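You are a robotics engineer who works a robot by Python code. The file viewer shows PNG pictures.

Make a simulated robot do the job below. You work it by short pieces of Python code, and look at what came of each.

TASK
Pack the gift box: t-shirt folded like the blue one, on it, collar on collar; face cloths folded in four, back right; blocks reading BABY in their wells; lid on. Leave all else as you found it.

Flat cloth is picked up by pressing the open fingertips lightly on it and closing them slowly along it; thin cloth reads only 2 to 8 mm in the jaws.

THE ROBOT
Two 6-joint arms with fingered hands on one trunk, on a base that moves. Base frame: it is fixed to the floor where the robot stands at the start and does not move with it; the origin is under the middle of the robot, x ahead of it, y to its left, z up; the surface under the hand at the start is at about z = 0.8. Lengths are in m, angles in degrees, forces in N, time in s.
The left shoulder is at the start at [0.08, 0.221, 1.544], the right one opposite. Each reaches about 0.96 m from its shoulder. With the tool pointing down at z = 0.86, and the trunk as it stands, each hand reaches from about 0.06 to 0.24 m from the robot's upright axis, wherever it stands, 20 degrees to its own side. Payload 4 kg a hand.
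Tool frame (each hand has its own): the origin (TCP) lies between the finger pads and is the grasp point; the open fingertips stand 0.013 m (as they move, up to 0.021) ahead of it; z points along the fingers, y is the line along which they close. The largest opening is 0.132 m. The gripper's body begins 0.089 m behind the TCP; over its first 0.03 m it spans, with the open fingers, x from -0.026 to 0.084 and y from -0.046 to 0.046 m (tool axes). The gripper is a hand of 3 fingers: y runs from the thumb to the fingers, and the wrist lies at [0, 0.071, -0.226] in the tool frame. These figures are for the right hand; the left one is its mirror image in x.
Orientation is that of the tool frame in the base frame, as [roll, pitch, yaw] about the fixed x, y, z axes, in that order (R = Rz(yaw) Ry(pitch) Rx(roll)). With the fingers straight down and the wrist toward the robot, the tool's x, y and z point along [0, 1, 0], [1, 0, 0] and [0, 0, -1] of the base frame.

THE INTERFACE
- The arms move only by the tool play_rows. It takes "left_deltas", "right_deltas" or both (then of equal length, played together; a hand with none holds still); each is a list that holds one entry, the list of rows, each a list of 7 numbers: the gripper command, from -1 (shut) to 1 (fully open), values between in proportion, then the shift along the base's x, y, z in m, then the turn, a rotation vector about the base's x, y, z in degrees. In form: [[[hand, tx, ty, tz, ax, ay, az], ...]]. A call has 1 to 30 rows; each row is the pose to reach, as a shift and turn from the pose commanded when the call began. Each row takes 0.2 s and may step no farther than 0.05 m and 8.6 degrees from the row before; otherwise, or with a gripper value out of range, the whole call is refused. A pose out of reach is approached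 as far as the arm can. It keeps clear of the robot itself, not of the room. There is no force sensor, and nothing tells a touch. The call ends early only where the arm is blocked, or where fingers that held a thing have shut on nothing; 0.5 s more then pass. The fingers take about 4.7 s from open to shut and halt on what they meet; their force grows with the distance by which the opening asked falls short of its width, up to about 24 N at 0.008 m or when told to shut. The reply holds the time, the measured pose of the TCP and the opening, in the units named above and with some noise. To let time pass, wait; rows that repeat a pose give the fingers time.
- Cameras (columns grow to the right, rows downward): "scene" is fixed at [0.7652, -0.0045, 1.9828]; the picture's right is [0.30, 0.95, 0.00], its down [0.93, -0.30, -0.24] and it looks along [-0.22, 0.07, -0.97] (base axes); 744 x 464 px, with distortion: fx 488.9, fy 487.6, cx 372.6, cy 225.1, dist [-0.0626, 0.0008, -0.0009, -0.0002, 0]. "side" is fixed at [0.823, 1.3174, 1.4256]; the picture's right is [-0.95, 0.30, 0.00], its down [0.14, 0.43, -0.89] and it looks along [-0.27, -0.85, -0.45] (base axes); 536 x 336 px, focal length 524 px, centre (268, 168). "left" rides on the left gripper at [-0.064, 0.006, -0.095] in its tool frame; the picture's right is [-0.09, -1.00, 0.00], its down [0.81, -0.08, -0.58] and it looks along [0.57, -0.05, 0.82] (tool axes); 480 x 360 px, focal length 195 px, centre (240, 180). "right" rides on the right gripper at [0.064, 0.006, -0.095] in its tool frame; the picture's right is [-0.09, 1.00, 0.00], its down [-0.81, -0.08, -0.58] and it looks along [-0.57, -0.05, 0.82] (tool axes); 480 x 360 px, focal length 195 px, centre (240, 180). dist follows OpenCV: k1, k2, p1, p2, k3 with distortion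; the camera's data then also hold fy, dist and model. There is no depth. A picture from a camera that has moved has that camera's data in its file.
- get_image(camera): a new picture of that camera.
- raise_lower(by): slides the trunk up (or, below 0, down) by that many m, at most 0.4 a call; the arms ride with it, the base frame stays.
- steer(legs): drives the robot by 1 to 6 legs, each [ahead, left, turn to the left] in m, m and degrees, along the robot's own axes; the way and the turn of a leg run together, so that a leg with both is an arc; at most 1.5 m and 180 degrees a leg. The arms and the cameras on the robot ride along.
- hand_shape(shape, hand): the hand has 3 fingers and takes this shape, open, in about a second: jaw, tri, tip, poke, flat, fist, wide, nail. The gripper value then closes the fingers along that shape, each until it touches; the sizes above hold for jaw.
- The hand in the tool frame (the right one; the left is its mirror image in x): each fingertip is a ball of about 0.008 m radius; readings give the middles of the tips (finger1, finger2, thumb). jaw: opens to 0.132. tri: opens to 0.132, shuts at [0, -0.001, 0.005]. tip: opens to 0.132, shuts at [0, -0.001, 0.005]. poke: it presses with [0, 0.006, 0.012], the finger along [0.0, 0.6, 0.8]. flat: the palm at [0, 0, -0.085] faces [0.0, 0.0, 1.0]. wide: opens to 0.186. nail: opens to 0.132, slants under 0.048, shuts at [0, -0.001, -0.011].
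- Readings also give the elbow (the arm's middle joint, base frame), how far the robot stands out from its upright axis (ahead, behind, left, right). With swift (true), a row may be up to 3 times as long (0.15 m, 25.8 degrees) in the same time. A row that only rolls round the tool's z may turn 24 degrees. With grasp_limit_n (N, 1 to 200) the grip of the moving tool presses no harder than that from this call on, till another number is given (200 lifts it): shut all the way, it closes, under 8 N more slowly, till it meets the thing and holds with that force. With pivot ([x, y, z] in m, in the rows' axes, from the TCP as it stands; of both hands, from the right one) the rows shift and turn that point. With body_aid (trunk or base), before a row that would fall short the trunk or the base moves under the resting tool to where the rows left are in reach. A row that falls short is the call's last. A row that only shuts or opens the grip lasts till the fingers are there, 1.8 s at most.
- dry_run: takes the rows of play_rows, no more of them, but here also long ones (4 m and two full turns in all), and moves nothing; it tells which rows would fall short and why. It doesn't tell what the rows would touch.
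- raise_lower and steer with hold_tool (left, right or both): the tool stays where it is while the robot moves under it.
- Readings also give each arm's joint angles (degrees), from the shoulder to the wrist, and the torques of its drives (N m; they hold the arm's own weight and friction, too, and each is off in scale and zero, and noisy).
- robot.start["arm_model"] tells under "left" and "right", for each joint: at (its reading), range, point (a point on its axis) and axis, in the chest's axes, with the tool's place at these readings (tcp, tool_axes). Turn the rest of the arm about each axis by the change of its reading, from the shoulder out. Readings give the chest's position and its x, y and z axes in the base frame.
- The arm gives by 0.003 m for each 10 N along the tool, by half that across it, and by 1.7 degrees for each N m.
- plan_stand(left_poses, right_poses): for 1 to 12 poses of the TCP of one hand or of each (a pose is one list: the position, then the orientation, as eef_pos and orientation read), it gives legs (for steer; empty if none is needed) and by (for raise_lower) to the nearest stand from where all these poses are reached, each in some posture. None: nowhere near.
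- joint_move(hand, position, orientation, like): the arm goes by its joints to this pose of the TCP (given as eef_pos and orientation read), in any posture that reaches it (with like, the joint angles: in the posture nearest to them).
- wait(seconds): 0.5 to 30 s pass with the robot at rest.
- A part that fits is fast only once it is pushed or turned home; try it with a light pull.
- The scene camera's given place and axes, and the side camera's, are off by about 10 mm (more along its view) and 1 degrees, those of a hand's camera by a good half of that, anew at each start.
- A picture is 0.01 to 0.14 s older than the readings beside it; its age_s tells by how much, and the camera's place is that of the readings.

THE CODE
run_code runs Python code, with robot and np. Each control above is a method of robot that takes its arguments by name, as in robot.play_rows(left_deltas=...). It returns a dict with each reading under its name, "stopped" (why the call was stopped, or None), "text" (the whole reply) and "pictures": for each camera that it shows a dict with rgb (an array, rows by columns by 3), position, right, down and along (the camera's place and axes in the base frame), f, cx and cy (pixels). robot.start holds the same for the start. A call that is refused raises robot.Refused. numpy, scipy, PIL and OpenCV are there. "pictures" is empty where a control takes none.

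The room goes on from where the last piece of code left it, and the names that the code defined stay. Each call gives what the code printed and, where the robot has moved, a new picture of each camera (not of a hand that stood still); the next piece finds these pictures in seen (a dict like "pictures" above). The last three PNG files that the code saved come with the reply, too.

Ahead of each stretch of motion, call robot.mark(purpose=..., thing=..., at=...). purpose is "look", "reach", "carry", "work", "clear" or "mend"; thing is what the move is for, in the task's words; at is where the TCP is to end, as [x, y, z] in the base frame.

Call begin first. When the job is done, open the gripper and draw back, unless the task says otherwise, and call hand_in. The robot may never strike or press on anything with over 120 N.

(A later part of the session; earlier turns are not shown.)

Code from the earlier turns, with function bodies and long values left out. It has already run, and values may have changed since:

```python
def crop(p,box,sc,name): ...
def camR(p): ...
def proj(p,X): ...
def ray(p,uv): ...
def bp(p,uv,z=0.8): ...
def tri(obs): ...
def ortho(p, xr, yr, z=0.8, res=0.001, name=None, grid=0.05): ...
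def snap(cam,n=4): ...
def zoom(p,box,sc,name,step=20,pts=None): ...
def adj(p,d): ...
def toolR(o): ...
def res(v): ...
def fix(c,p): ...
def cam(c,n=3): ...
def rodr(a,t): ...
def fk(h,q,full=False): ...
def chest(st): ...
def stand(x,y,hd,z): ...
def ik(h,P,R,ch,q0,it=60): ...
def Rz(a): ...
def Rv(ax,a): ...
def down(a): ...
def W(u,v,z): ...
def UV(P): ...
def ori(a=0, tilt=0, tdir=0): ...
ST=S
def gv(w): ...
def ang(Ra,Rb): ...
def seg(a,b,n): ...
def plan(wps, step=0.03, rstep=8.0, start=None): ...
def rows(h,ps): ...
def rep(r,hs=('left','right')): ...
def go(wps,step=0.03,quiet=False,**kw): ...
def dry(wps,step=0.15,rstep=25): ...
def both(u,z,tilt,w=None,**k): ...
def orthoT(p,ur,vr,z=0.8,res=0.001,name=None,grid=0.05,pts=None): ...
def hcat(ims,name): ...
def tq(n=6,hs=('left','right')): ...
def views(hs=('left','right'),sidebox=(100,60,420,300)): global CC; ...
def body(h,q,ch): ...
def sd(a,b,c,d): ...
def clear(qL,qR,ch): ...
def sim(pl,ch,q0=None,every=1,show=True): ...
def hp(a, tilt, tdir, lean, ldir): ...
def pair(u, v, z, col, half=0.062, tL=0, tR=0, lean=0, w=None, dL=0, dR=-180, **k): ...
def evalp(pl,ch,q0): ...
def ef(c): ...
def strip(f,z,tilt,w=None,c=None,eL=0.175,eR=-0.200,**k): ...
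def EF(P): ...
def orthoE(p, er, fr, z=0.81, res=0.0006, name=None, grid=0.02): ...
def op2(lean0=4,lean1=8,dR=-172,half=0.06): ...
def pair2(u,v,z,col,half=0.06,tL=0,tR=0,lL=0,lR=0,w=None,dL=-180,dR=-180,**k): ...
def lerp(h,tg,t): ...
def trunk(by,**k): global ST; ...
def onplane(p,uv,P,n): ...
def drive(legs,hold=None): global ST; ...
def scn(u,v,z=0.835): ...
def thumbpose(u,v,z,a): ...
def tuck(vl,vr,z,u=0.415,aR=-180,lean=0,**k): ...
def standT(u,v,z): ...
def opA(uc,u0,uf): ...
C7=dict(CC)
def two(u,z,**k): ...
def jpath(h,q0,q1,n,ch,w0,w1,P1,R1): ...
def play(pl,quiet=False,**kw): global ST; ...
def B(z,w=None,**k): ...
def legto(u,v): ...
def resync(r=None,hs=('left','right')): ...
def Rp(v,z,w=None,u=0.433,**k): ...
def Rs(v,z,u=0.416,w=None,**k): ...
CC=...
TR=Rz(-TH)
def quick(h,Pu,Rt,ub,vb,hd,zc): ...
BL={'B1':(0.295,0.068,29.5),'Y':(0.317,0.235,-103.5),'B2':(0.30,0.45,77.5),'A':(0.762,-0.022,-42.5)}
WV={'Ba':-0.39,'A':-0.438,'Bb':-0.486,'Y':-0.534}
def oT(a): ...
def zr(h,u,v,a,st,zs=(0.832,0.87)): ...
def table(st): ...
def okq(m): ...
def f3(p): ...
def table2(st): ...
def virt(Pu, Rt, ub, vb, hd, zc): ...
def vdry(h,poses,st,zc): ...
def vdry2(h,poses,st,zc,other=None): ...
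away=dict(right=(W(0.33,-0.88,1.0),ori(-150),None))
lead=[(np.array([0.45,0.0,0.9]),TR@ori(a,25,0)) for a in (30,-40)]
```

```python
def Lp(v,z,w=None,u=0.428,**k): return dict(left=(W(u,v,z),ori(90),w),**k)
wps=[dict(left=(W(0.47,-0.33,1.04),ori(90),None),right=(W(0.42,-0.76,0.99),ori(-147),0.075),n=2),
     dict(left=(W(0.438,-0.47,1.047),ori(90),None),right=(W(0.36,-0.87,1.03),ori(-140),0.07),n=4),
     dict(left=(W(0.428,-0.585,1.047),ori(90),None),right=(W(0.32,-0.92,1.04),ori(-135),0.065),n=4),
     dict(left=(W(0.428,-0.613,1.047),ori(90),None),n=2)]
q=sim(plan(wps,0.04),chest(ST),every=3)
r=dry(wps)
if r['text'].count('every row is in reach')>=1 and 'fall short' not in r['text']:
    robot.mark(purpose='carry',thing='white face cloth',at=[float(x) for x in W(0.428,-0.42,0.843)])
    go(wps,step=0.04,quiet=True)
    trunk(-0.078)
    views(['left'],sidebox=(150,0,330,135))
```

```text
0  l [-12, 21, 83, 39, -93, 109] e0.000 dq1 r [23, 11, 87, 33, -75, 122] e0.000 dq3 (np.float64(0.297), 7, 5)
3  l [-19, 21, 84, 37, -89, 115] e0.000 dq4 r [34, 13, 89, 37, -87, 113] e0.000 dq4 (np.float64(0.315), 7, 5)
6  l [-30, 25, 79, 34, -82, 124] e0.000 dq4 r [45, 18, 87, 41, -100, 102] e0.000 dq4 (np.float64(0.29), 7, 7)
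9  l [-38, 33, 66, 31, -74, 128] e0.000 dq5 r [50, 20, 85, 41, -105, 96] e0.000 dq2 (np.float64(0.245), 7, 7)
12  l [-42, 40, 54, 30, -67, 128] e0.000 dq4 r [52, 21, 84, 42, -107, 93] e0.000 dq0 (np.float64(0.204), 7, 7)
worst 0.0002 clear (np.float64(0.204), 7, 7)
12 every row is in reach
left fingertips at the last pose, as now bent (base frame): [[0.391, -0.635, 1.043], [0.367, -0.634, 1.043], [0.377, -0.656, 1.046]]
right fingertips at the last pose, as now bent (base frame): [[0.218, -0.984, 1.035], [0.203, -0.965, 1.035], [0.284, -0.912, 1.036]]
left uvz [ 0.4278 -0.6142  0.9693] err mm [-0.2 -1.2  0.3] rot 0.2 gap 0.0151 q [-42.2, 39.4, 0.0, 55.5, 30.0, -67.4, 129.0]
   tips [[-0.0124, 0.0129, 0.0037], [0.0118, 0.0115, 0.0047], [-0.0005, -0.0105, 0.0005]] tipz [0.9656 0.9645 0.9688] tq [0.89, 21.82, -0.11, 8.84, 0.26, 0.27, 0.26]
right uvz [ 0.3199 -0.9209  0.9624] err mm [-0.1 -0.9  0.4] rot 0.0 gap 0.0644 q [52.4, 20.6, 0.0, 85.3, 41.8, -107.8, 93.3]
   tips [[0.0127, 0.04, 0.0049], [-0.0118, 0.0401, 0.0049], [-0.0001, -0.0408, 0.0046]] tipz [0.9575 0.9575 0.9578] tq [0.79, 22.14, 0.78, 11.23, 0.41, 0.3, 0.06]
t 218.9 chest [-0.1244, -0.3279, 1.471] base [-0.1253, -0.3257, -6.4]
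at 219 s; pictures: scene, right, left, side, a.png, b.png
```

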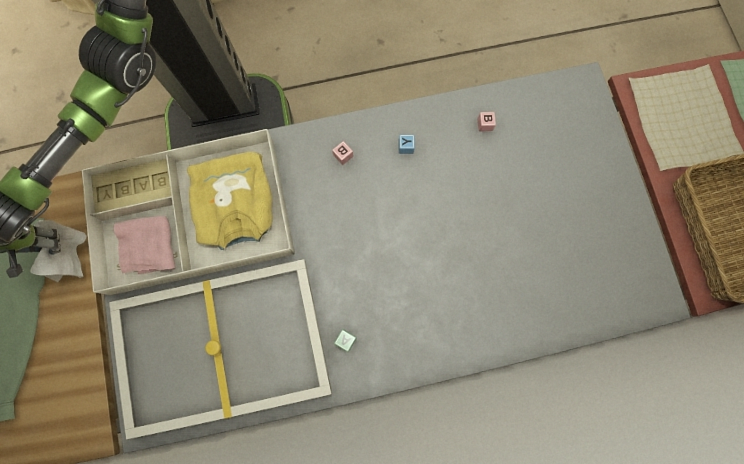

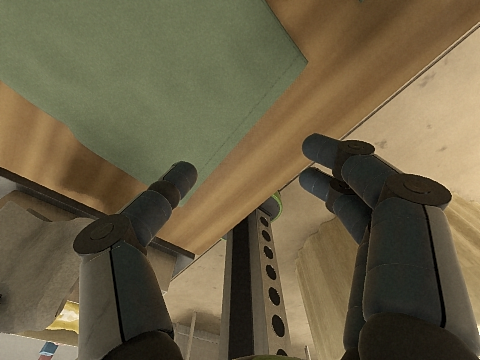

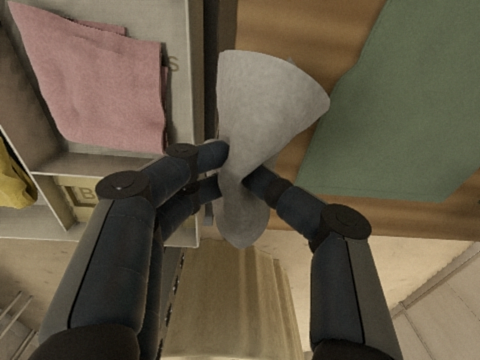

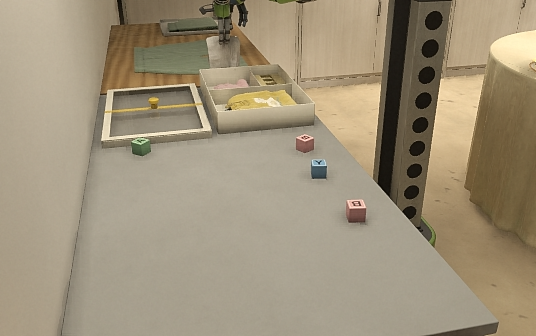

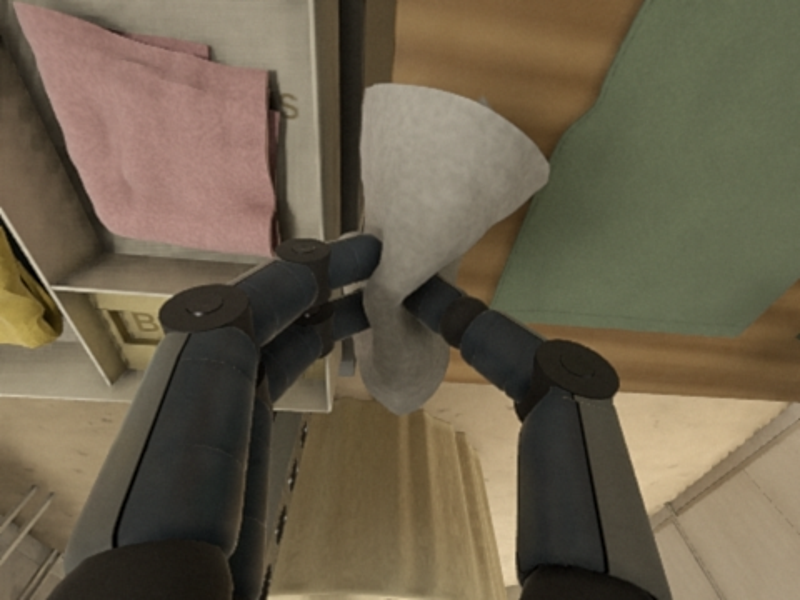

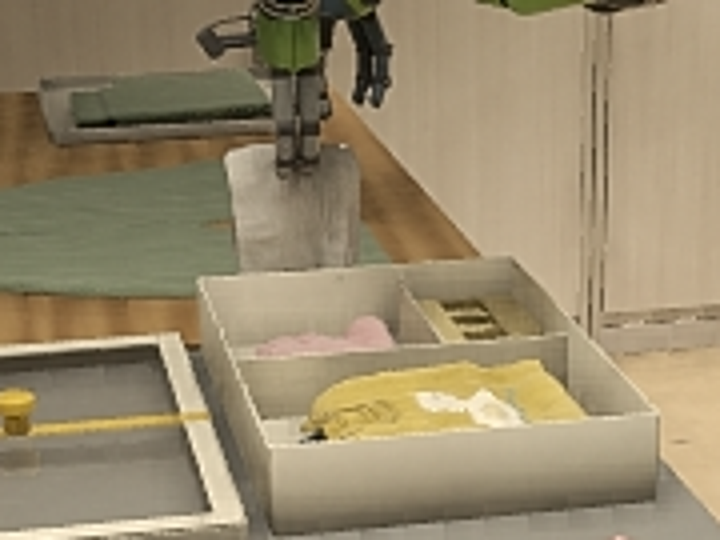

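```python
wps=[Lp(-0.565,0.951,n=3),Lp(-0.512,0.913,n=4),Lp(-0.470,0.875,n=4),Lp(-0.445,0.854,n=3),Lp(-0.430,0.844,n=2)]
r=dry(wps)
if 'fall short' not in r['text']:
    go(wps)
    views(['left'],sidebox=(150,0,330,135))
    orthoT(CC['left'],(0.31,0.56),(-0.60,-0.33),z=0.818,res=0.0003,name='c.png',grid=0.02)
```

```text
16 every row is in reach
left fingertips at the last pose, as now bent (base frame): [[0.405, -0.452, 0.841], [0.381, -0.451, 0.84], [0.392, -0.473, 0.843]]
left uvz [ 0.4276 -0.4312  0.8447] err mm [-0.4 -1.2  0.7] rot 0.3 gap 0.0154 q [-27.0, 20.0, 0.0, 66.3, 37.3, -68.6, 110.2]
   tips [[-0.0122, 0.0117, 0.0024], [0.0118, 0.0115, 0.0047], [-0.0005, -0.0105, 0.0005]] tipz [0.8423 0.8399 0.8442] tq [1.43, 14.87, -0.68, 6.69, 0.12, 0.17, 0.17]
t 223.2 chest [-0.1251, -0.3269, 1.4711] base [-0.1253, -0.3257, -6.4]
at 223 s; pictures: scene, left, side, a.png, b.png, c.png
```

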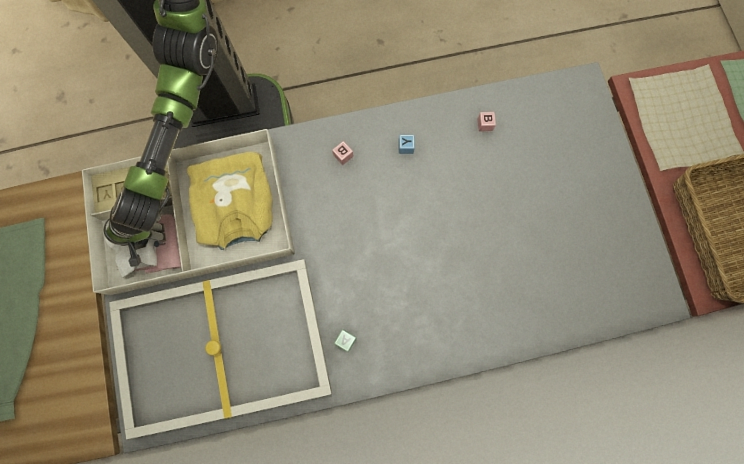

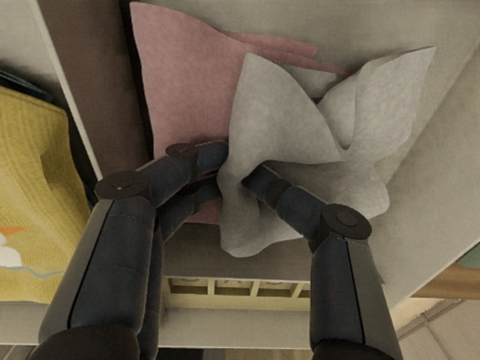

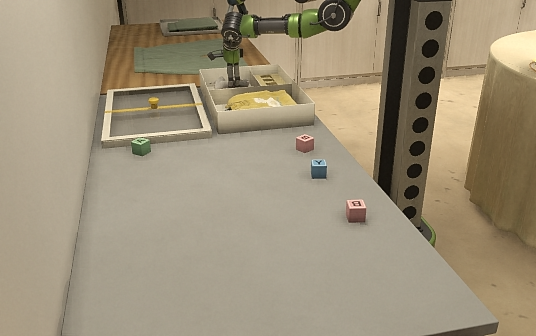

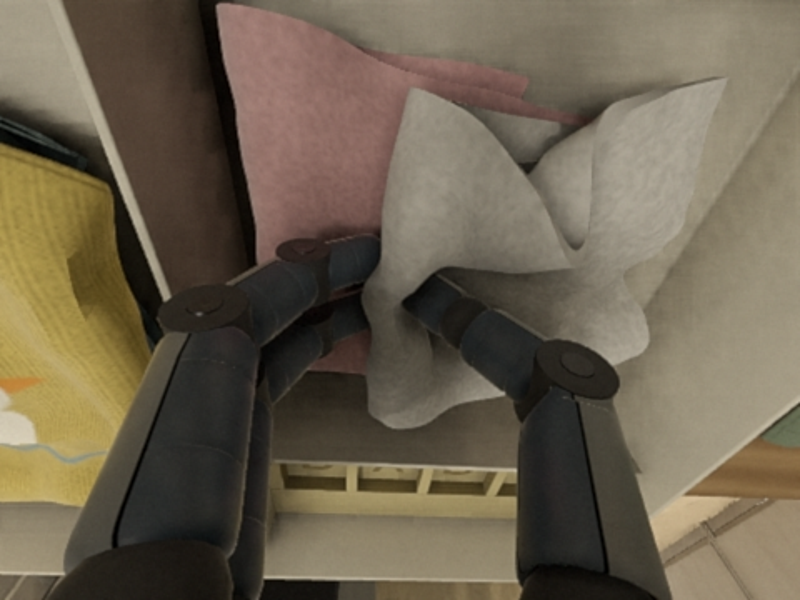

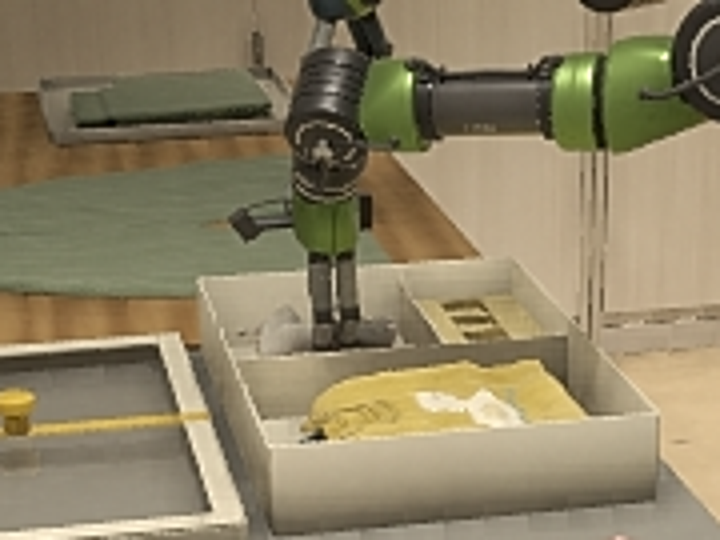

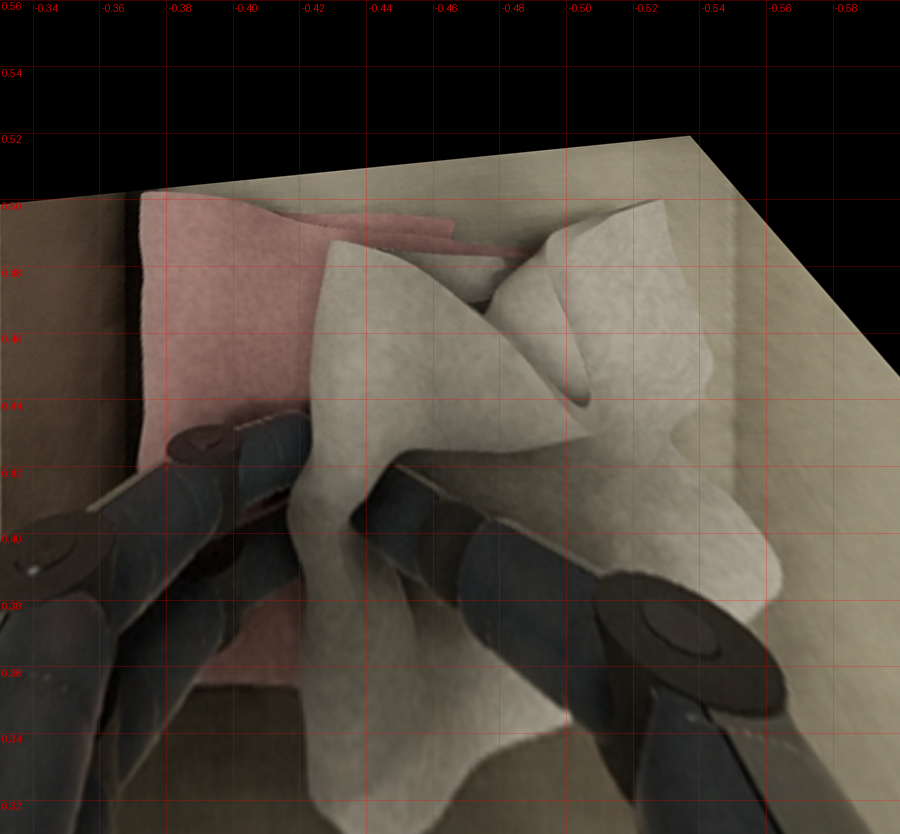

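```python
pL=cam('left',5)
p=dict(pL); p['rgb']=np.clip((pL['rgb']/255.)**0.75*255*1.15,0,255).astype(np.uint8)
zoom(p,(200,20,450,270),5,'a.png',step=0)
zoom(p,(240,30,400,130),8,'b.png',step=0)
pC=cam('scene',6)
zoom(pC,(85,200,195,295),10,'c.png',step=0)
```

```text
at 223 s; pictures: a.png, b.png, c.png
```

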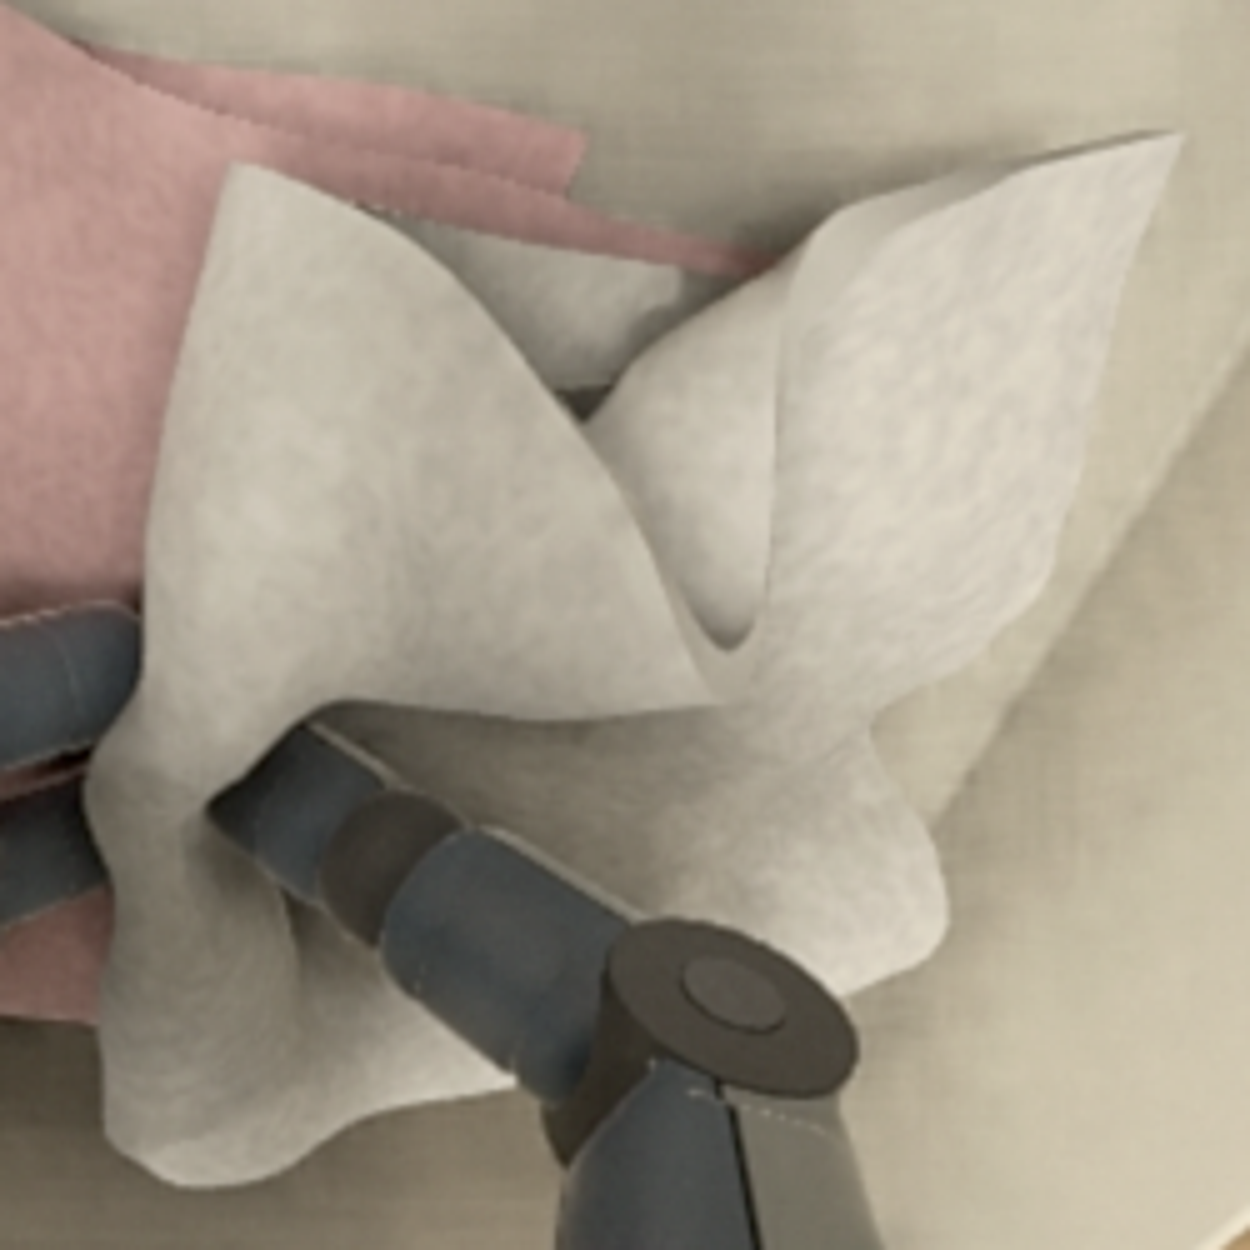

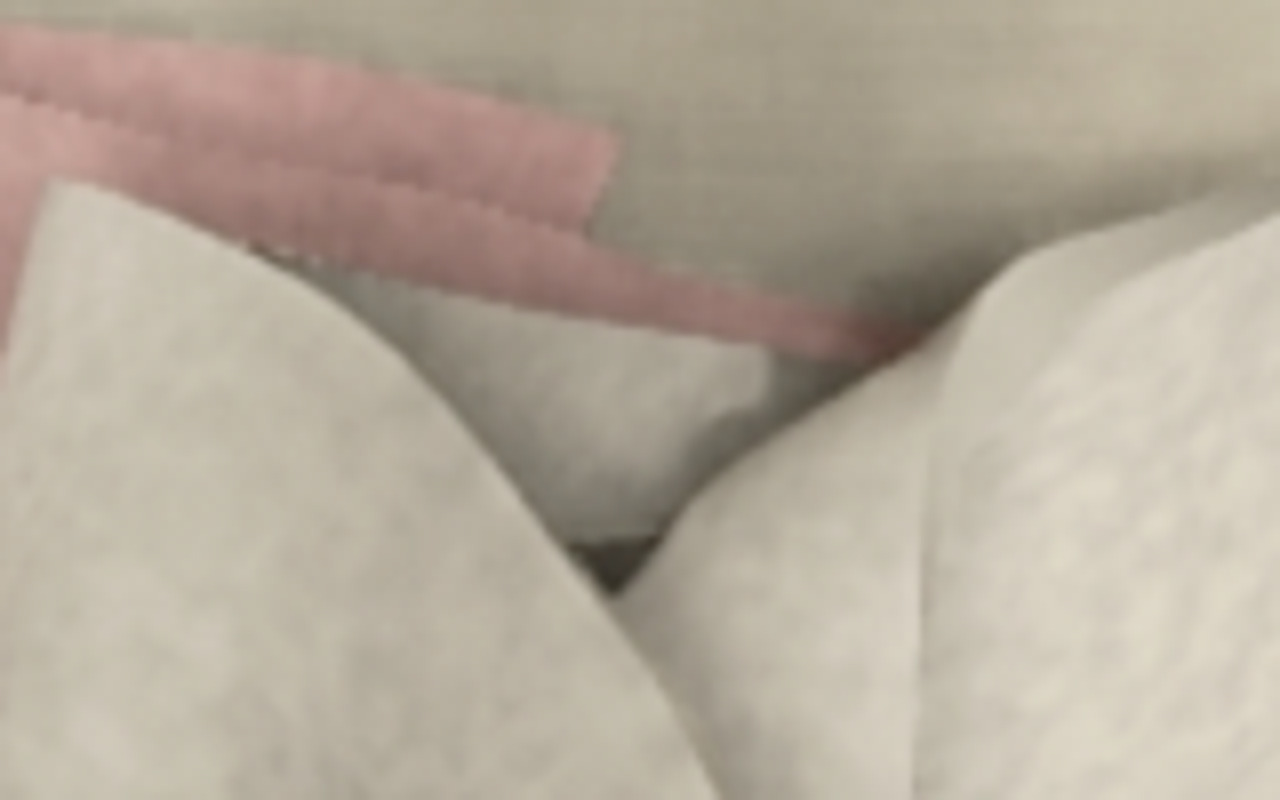

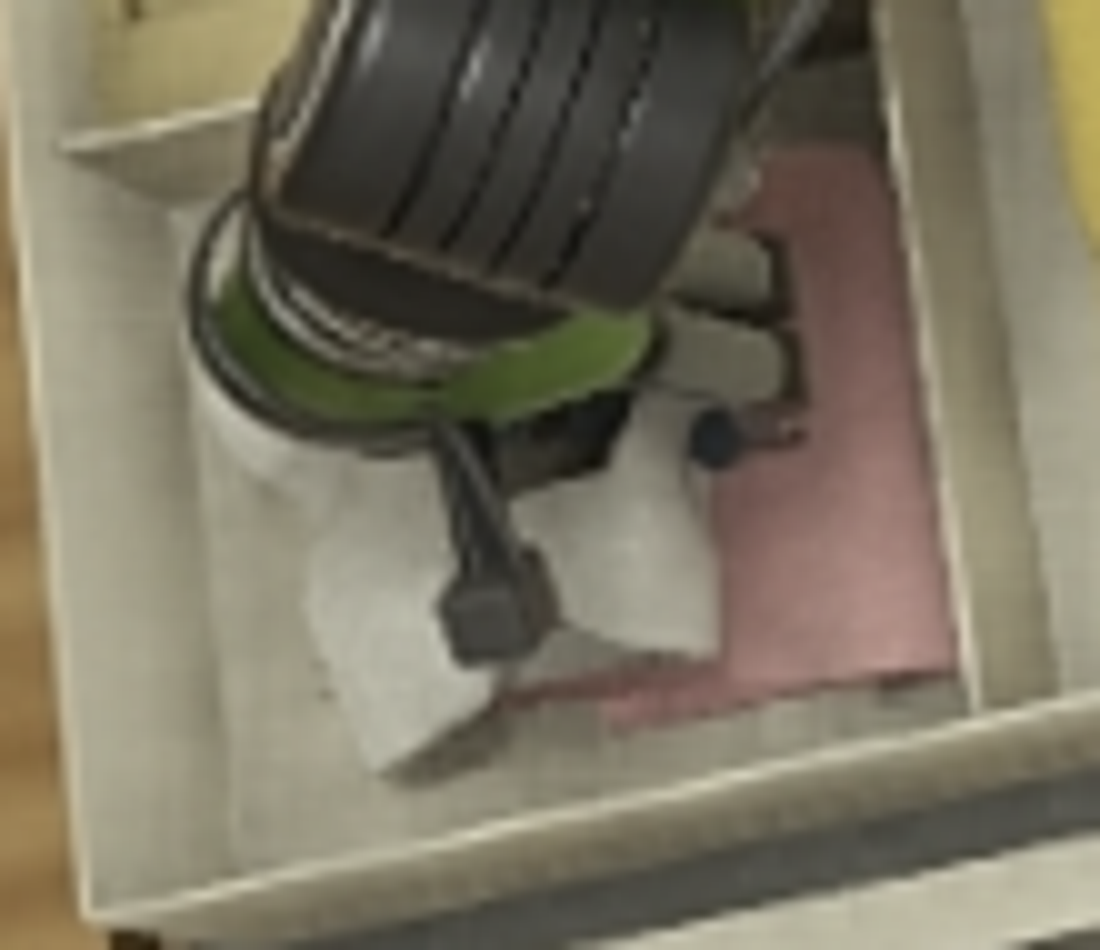

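```python
robot.mark(purpose='clear',thing='white face cloth',at=[float(x) for x in W(0.428,-0.415,0.868)])
wps=[Lp(-0.414,0.846,n=3),Lp(-0.415,0.847,0.02,n=1),Lp(-0.420,0.848,0.038,n=4),dict(left=(W(0.428,-0.416,0.857),ori(90,10,90),0.05),n=3)]
go(wps)
views(['left'],sidebox=(150,0,330,135))
orthoT(CC['left'],(0.31,0.56),(-0.60,-0.33),z=0.825,res=0.0003,name='c.png',grid=0.02)
```

```text
left uvz [ 0.4278 -0.4171  0.8568] err mm [-0.2 -1.1 -0.2] rot 0.2 gap 0.0519 q [-29.5, 21.9, 0.0, 66.9, 26.6, -73.8, 117.2]
   tips [[-0.012, 0.0327, 0.0057], [0.0117, 0.0336, 0.0047], [0.0002, -0.0371, 0.0038]] tipz [0.8567 0.8579 0.8467] tq [0.17, 16.4, -0.66, 7.43, 0.02, 0.04, 0.17]
t 226.0 chest [-0.1248, -0.327, 1.471] base [-0.1253, -0.3258, -6.4]
at 226 s; pictures: scene, left, side, a.png, b.png, c.png
```

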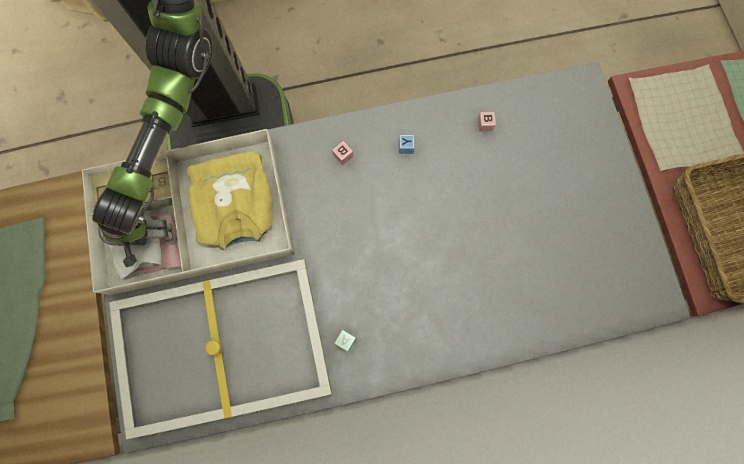

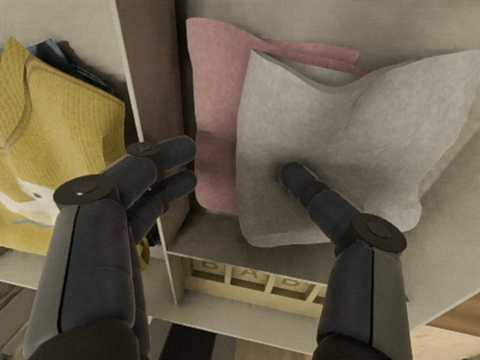

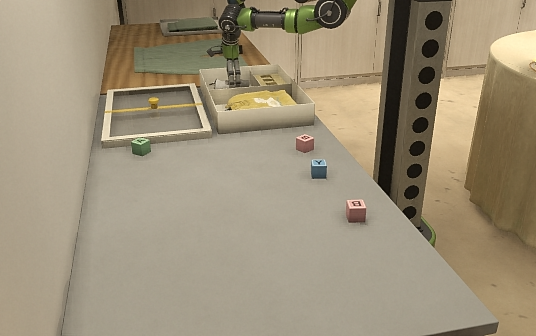

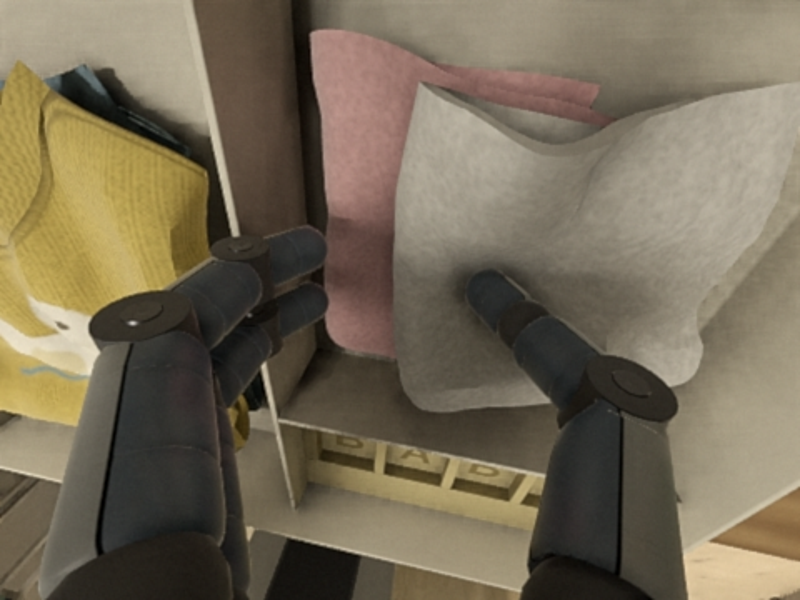

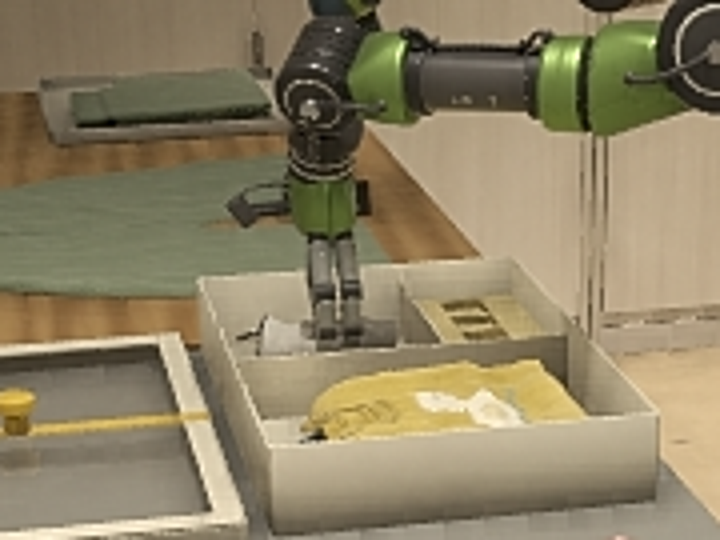

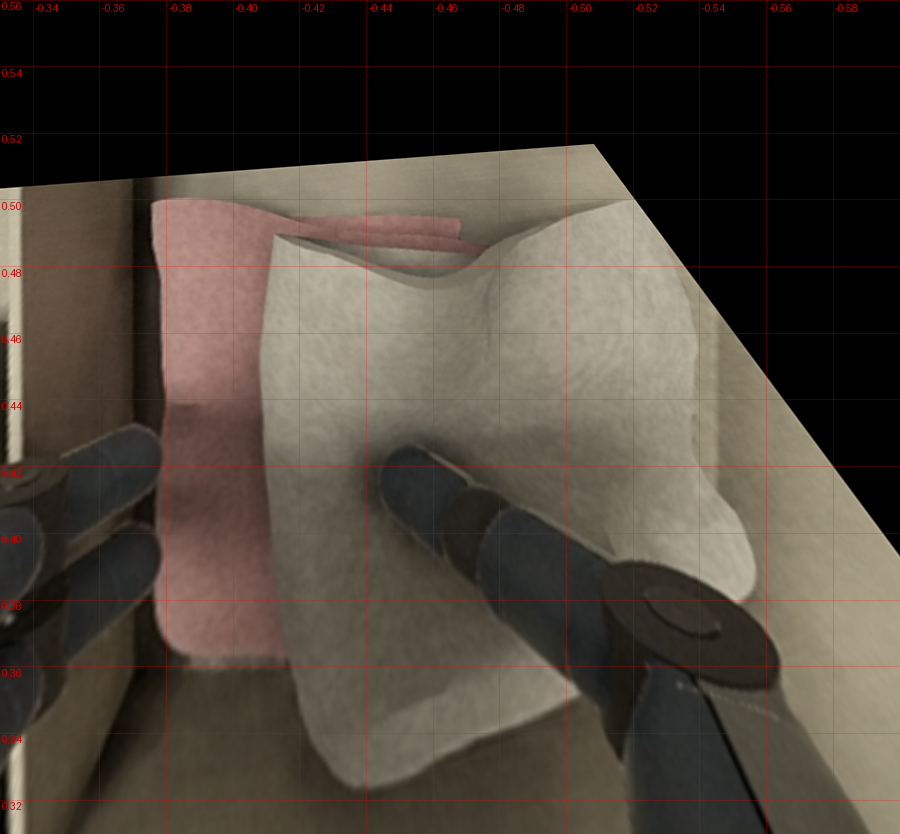

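```python
robot.mark(purpose='clear',thing='white face cloth',at=[float(x) for x in W(0.43,-0.42,0.95)])
wps=[dict(left=(W(0.428,-0.419,0.885),ori(90,6,90),0.055),n=2),dict(left=(W(0.44,-0.42,0.95),ori(75),0.06),n=3)]
go(wps)
views(['left'],sidebox=(180,50,300,130))
pS=cam('side',6);zoom(pS,(190,55,270,105),14,'b.png',step=10)
orthoT(CC['left'],(0.31,0.56),(-0.60,-0.33),z=0.835,res=0.0003,name='c.png',grid=0.02)
```

```text
left uvz [ 0.4395 -0.4206  0.9503] err mm [-0.5 -0.6  0.3] rot 0.2 gap 0.0592 q [-24.7, 23.4, 0.0, 78.8, 39.2, -92.1, 106.5]
   tips [[-0.0119, 0.0386, 0.005], [0.0125, 0.038, 0.0049], [0.0003, -0.0391, 0.0043]] tipz [0.9452 0.9454 0.9461] tq [1.36, 17.67, -0.46, 8.01, 0.41, 0.12, 0.2]
t 227.9 chest [-0.1247, -0.3269, 1.471] base [-0.1253, -0.3257, -6.4]
at 228 s; pictures: scene, left, side, a.png, b.png, c.png
```

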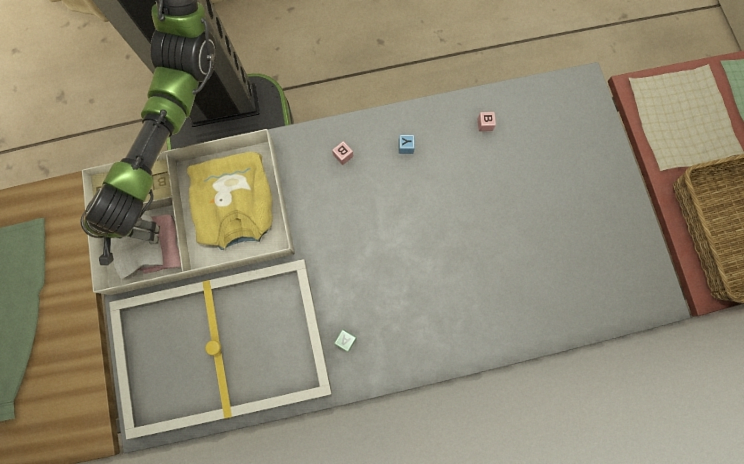

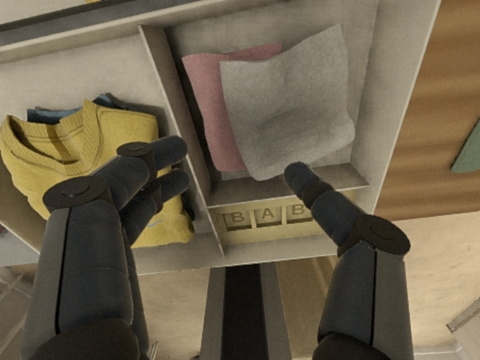

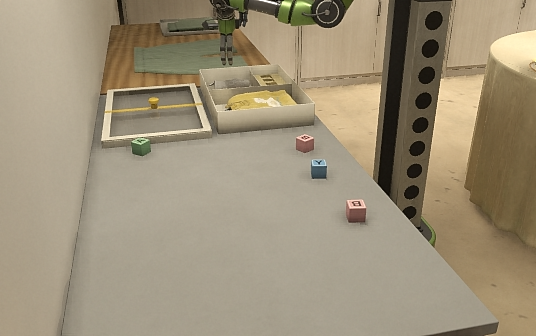

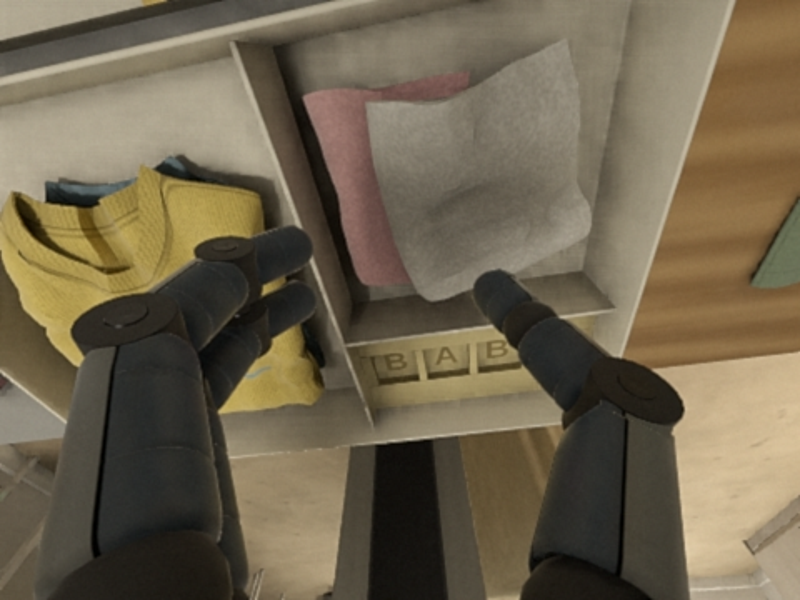

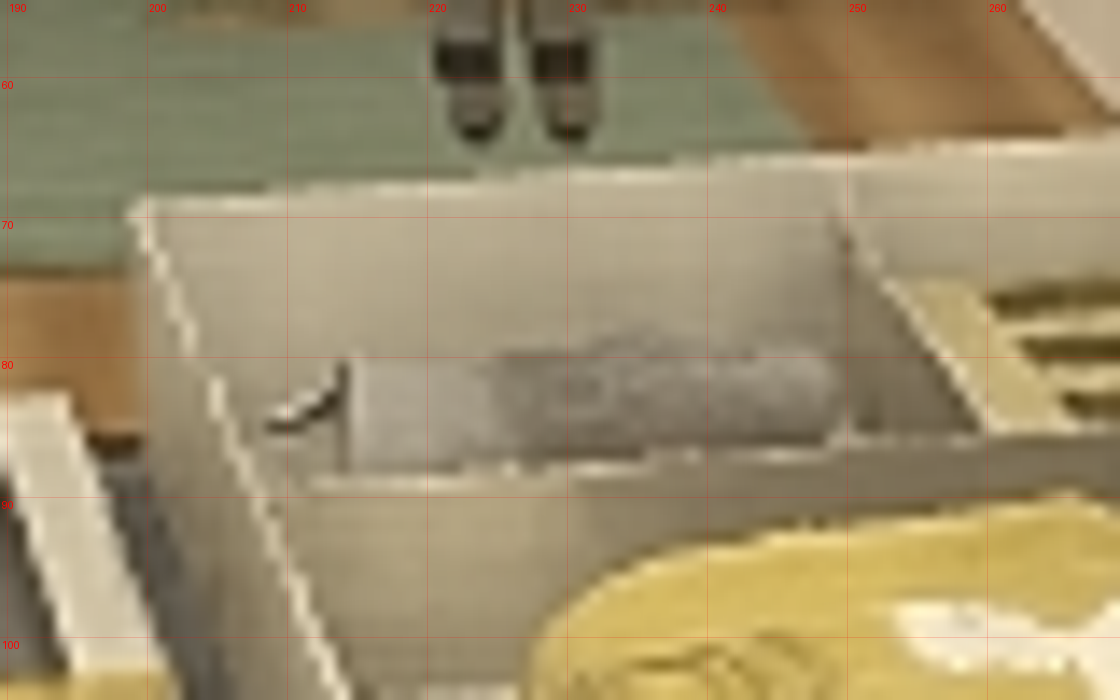

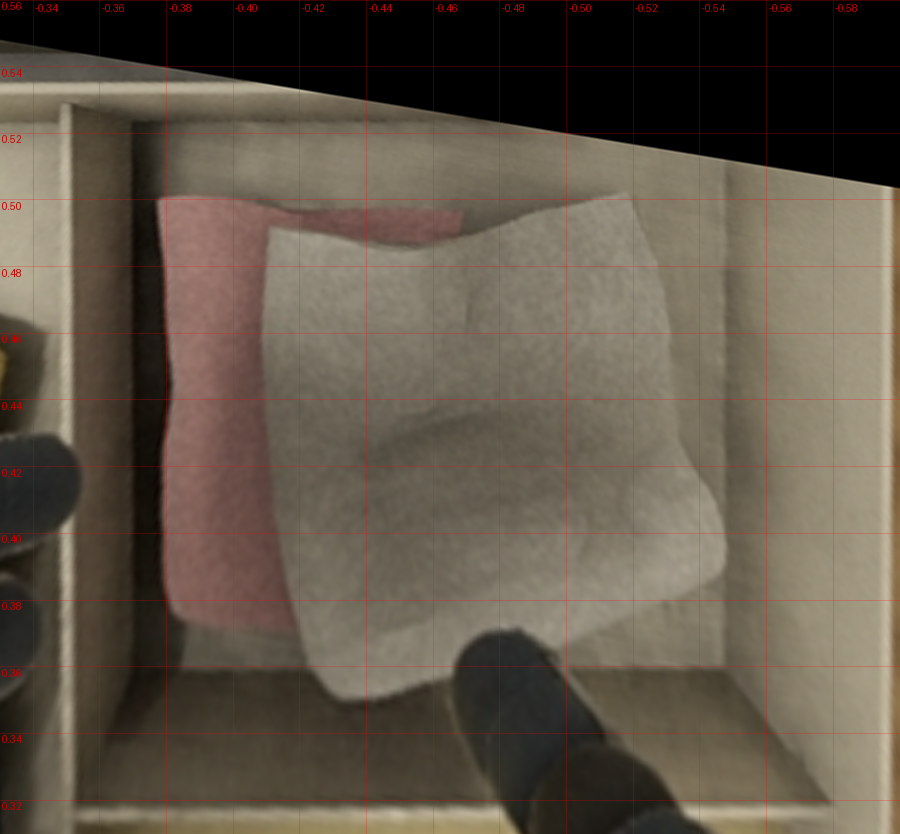

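```python
pL=cam('left',5);pC=cam('scene',6);C9=dict(left=pL,scene=pC,side=pS)
for a,b in [((220.5,61),(214.5,80.5)),((256,180),(248.5,82)),((341,24),(208.5,85)),((354,128),(236,78.5))]:
    X,e=tri([(pL,a),(pS,b)]);print(UV(X),np.round(e,1).tolist())
p=dict(pL); p['rgb']=np.clip((pL['rgb']/255.)**0.75*255*1.15,0,255).astype(np.uint8)
zoom(p,(195,170,385,280),7,'a.png',step=10)
zoom(pC,(85,200,195,295),10,'b.png',step=0)
orthoT(C7['scene'] if 'scene' in C7 else C7,(0.2,0.36),(-0.59,-0.34),z=0.83,res=0.00025,name='c.png',grid=0.02)
```

```text
[ 0.4936 -0.4154  0.8684] [[-0.0, -0.2], [0.0, 0.0]]
[ 0.3665 -0.4292  0.8506] [[-0.4, -2.4], [0.7, -0.5]]
[ 0.5022 -0.5269  0.8179] [[0.3, -1.5], [0.3, 0.0]]
[ 0.3965 -0.5515  0.826 ] [[0.1, 2.7], [-0.7, 0.4]]
at 228 s; pictures: a.png, b.png, c.png
```

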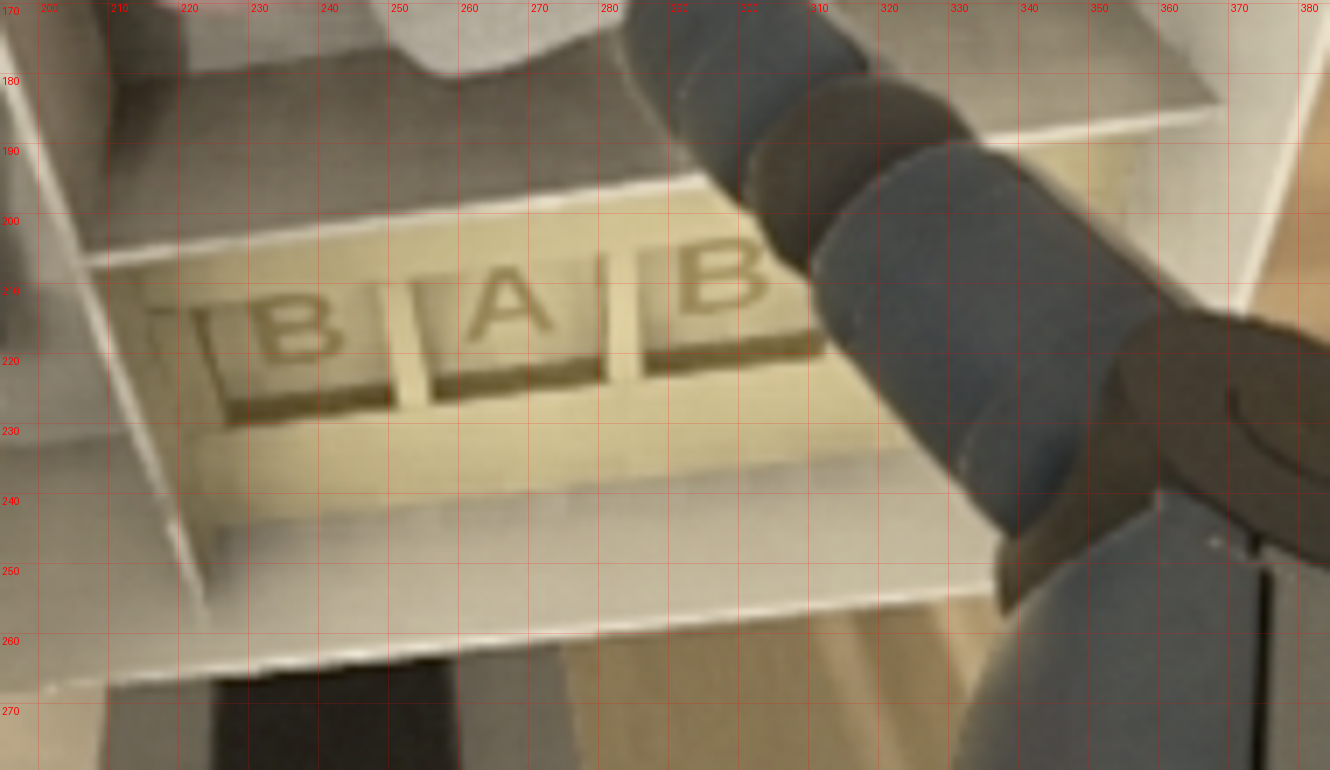

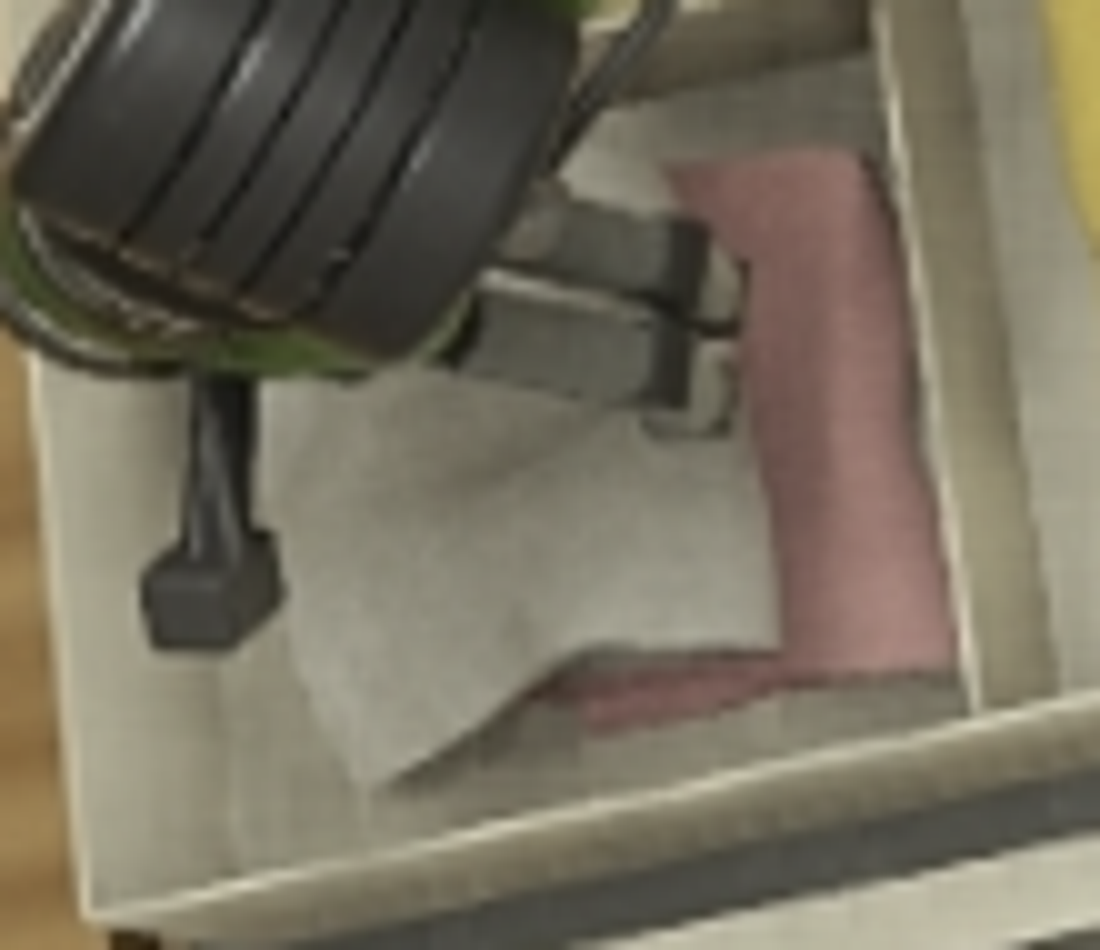

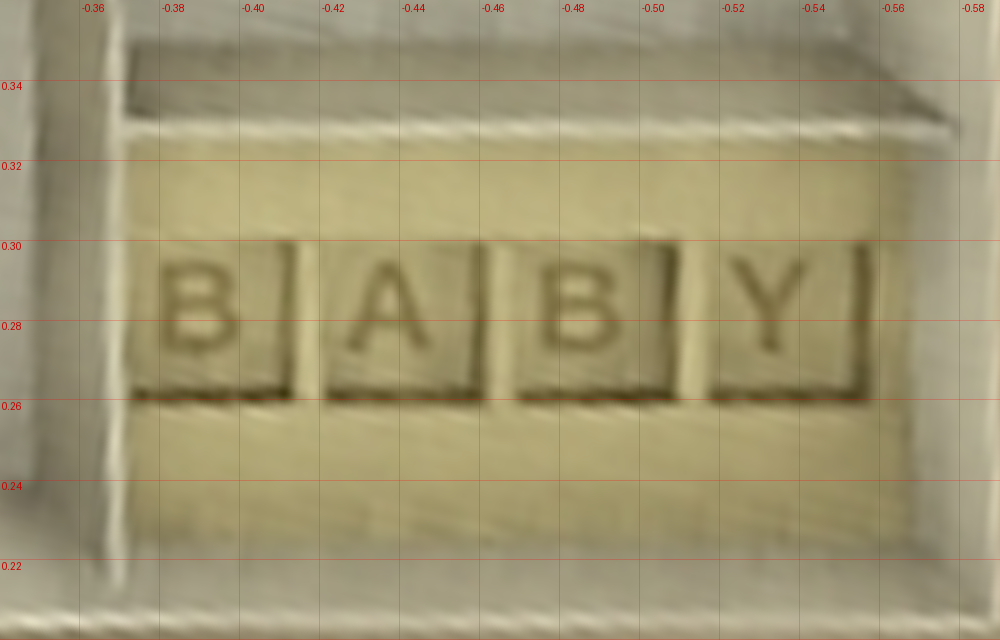

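```python
Rt=ori(88,20,90)
def Th(v,zb,u=0.463,**k): return dict(left=(W(u,v+0.039,zb+0.027),Rt,0.07),**k)
wps=[Th(-0.455,0.885,n=3),Th(-0.450,0.853,n=2),Th(-0.424,0.846,n=3),Th(-0.405,0.835,n=3)]
r=dry(wps)
if 'fall short' not in r['text']:
    robot.mark(purpose='work',thing='white face cloth',at=[float(x) for x in wps[-1]['left'][0]])
    go(wps)
    views(['left'],sidebox=(180,50,300,130))
```

```text
11 every row is in reach
left fingertips at the last pose, as now bent (base frame): [[0.449, -0.366, 0.87], [0.425, -0.364, 0.87], [0.428, -0.437, 0.845]]
left uvz [ 0.4629 -0.367   0.8621] err mm [-0.1 -1.   0.1] rot 0.2 gap 0.0702 q [-26.8, 26.9, 0.0, 60.3, 18.5, -78.8, 114.4]
   tips [[-0.0124, 0.0434, 0.0058], [0.0115, 0.0431, 0.0057], [0.0, -0.0436, 0.0044]] tipz [0.8713 0.8715 0.8431] tq [0.81, 17.44, 0.27, 7.14, -0.03, 0.0, 0.24]
t 230.7 chest [-0.1247, -0.3269, 1.471] base [-0.1253, -0.3257, -6.4]
at 231 s; pictures: scene, left, side, a.png, b.png
```

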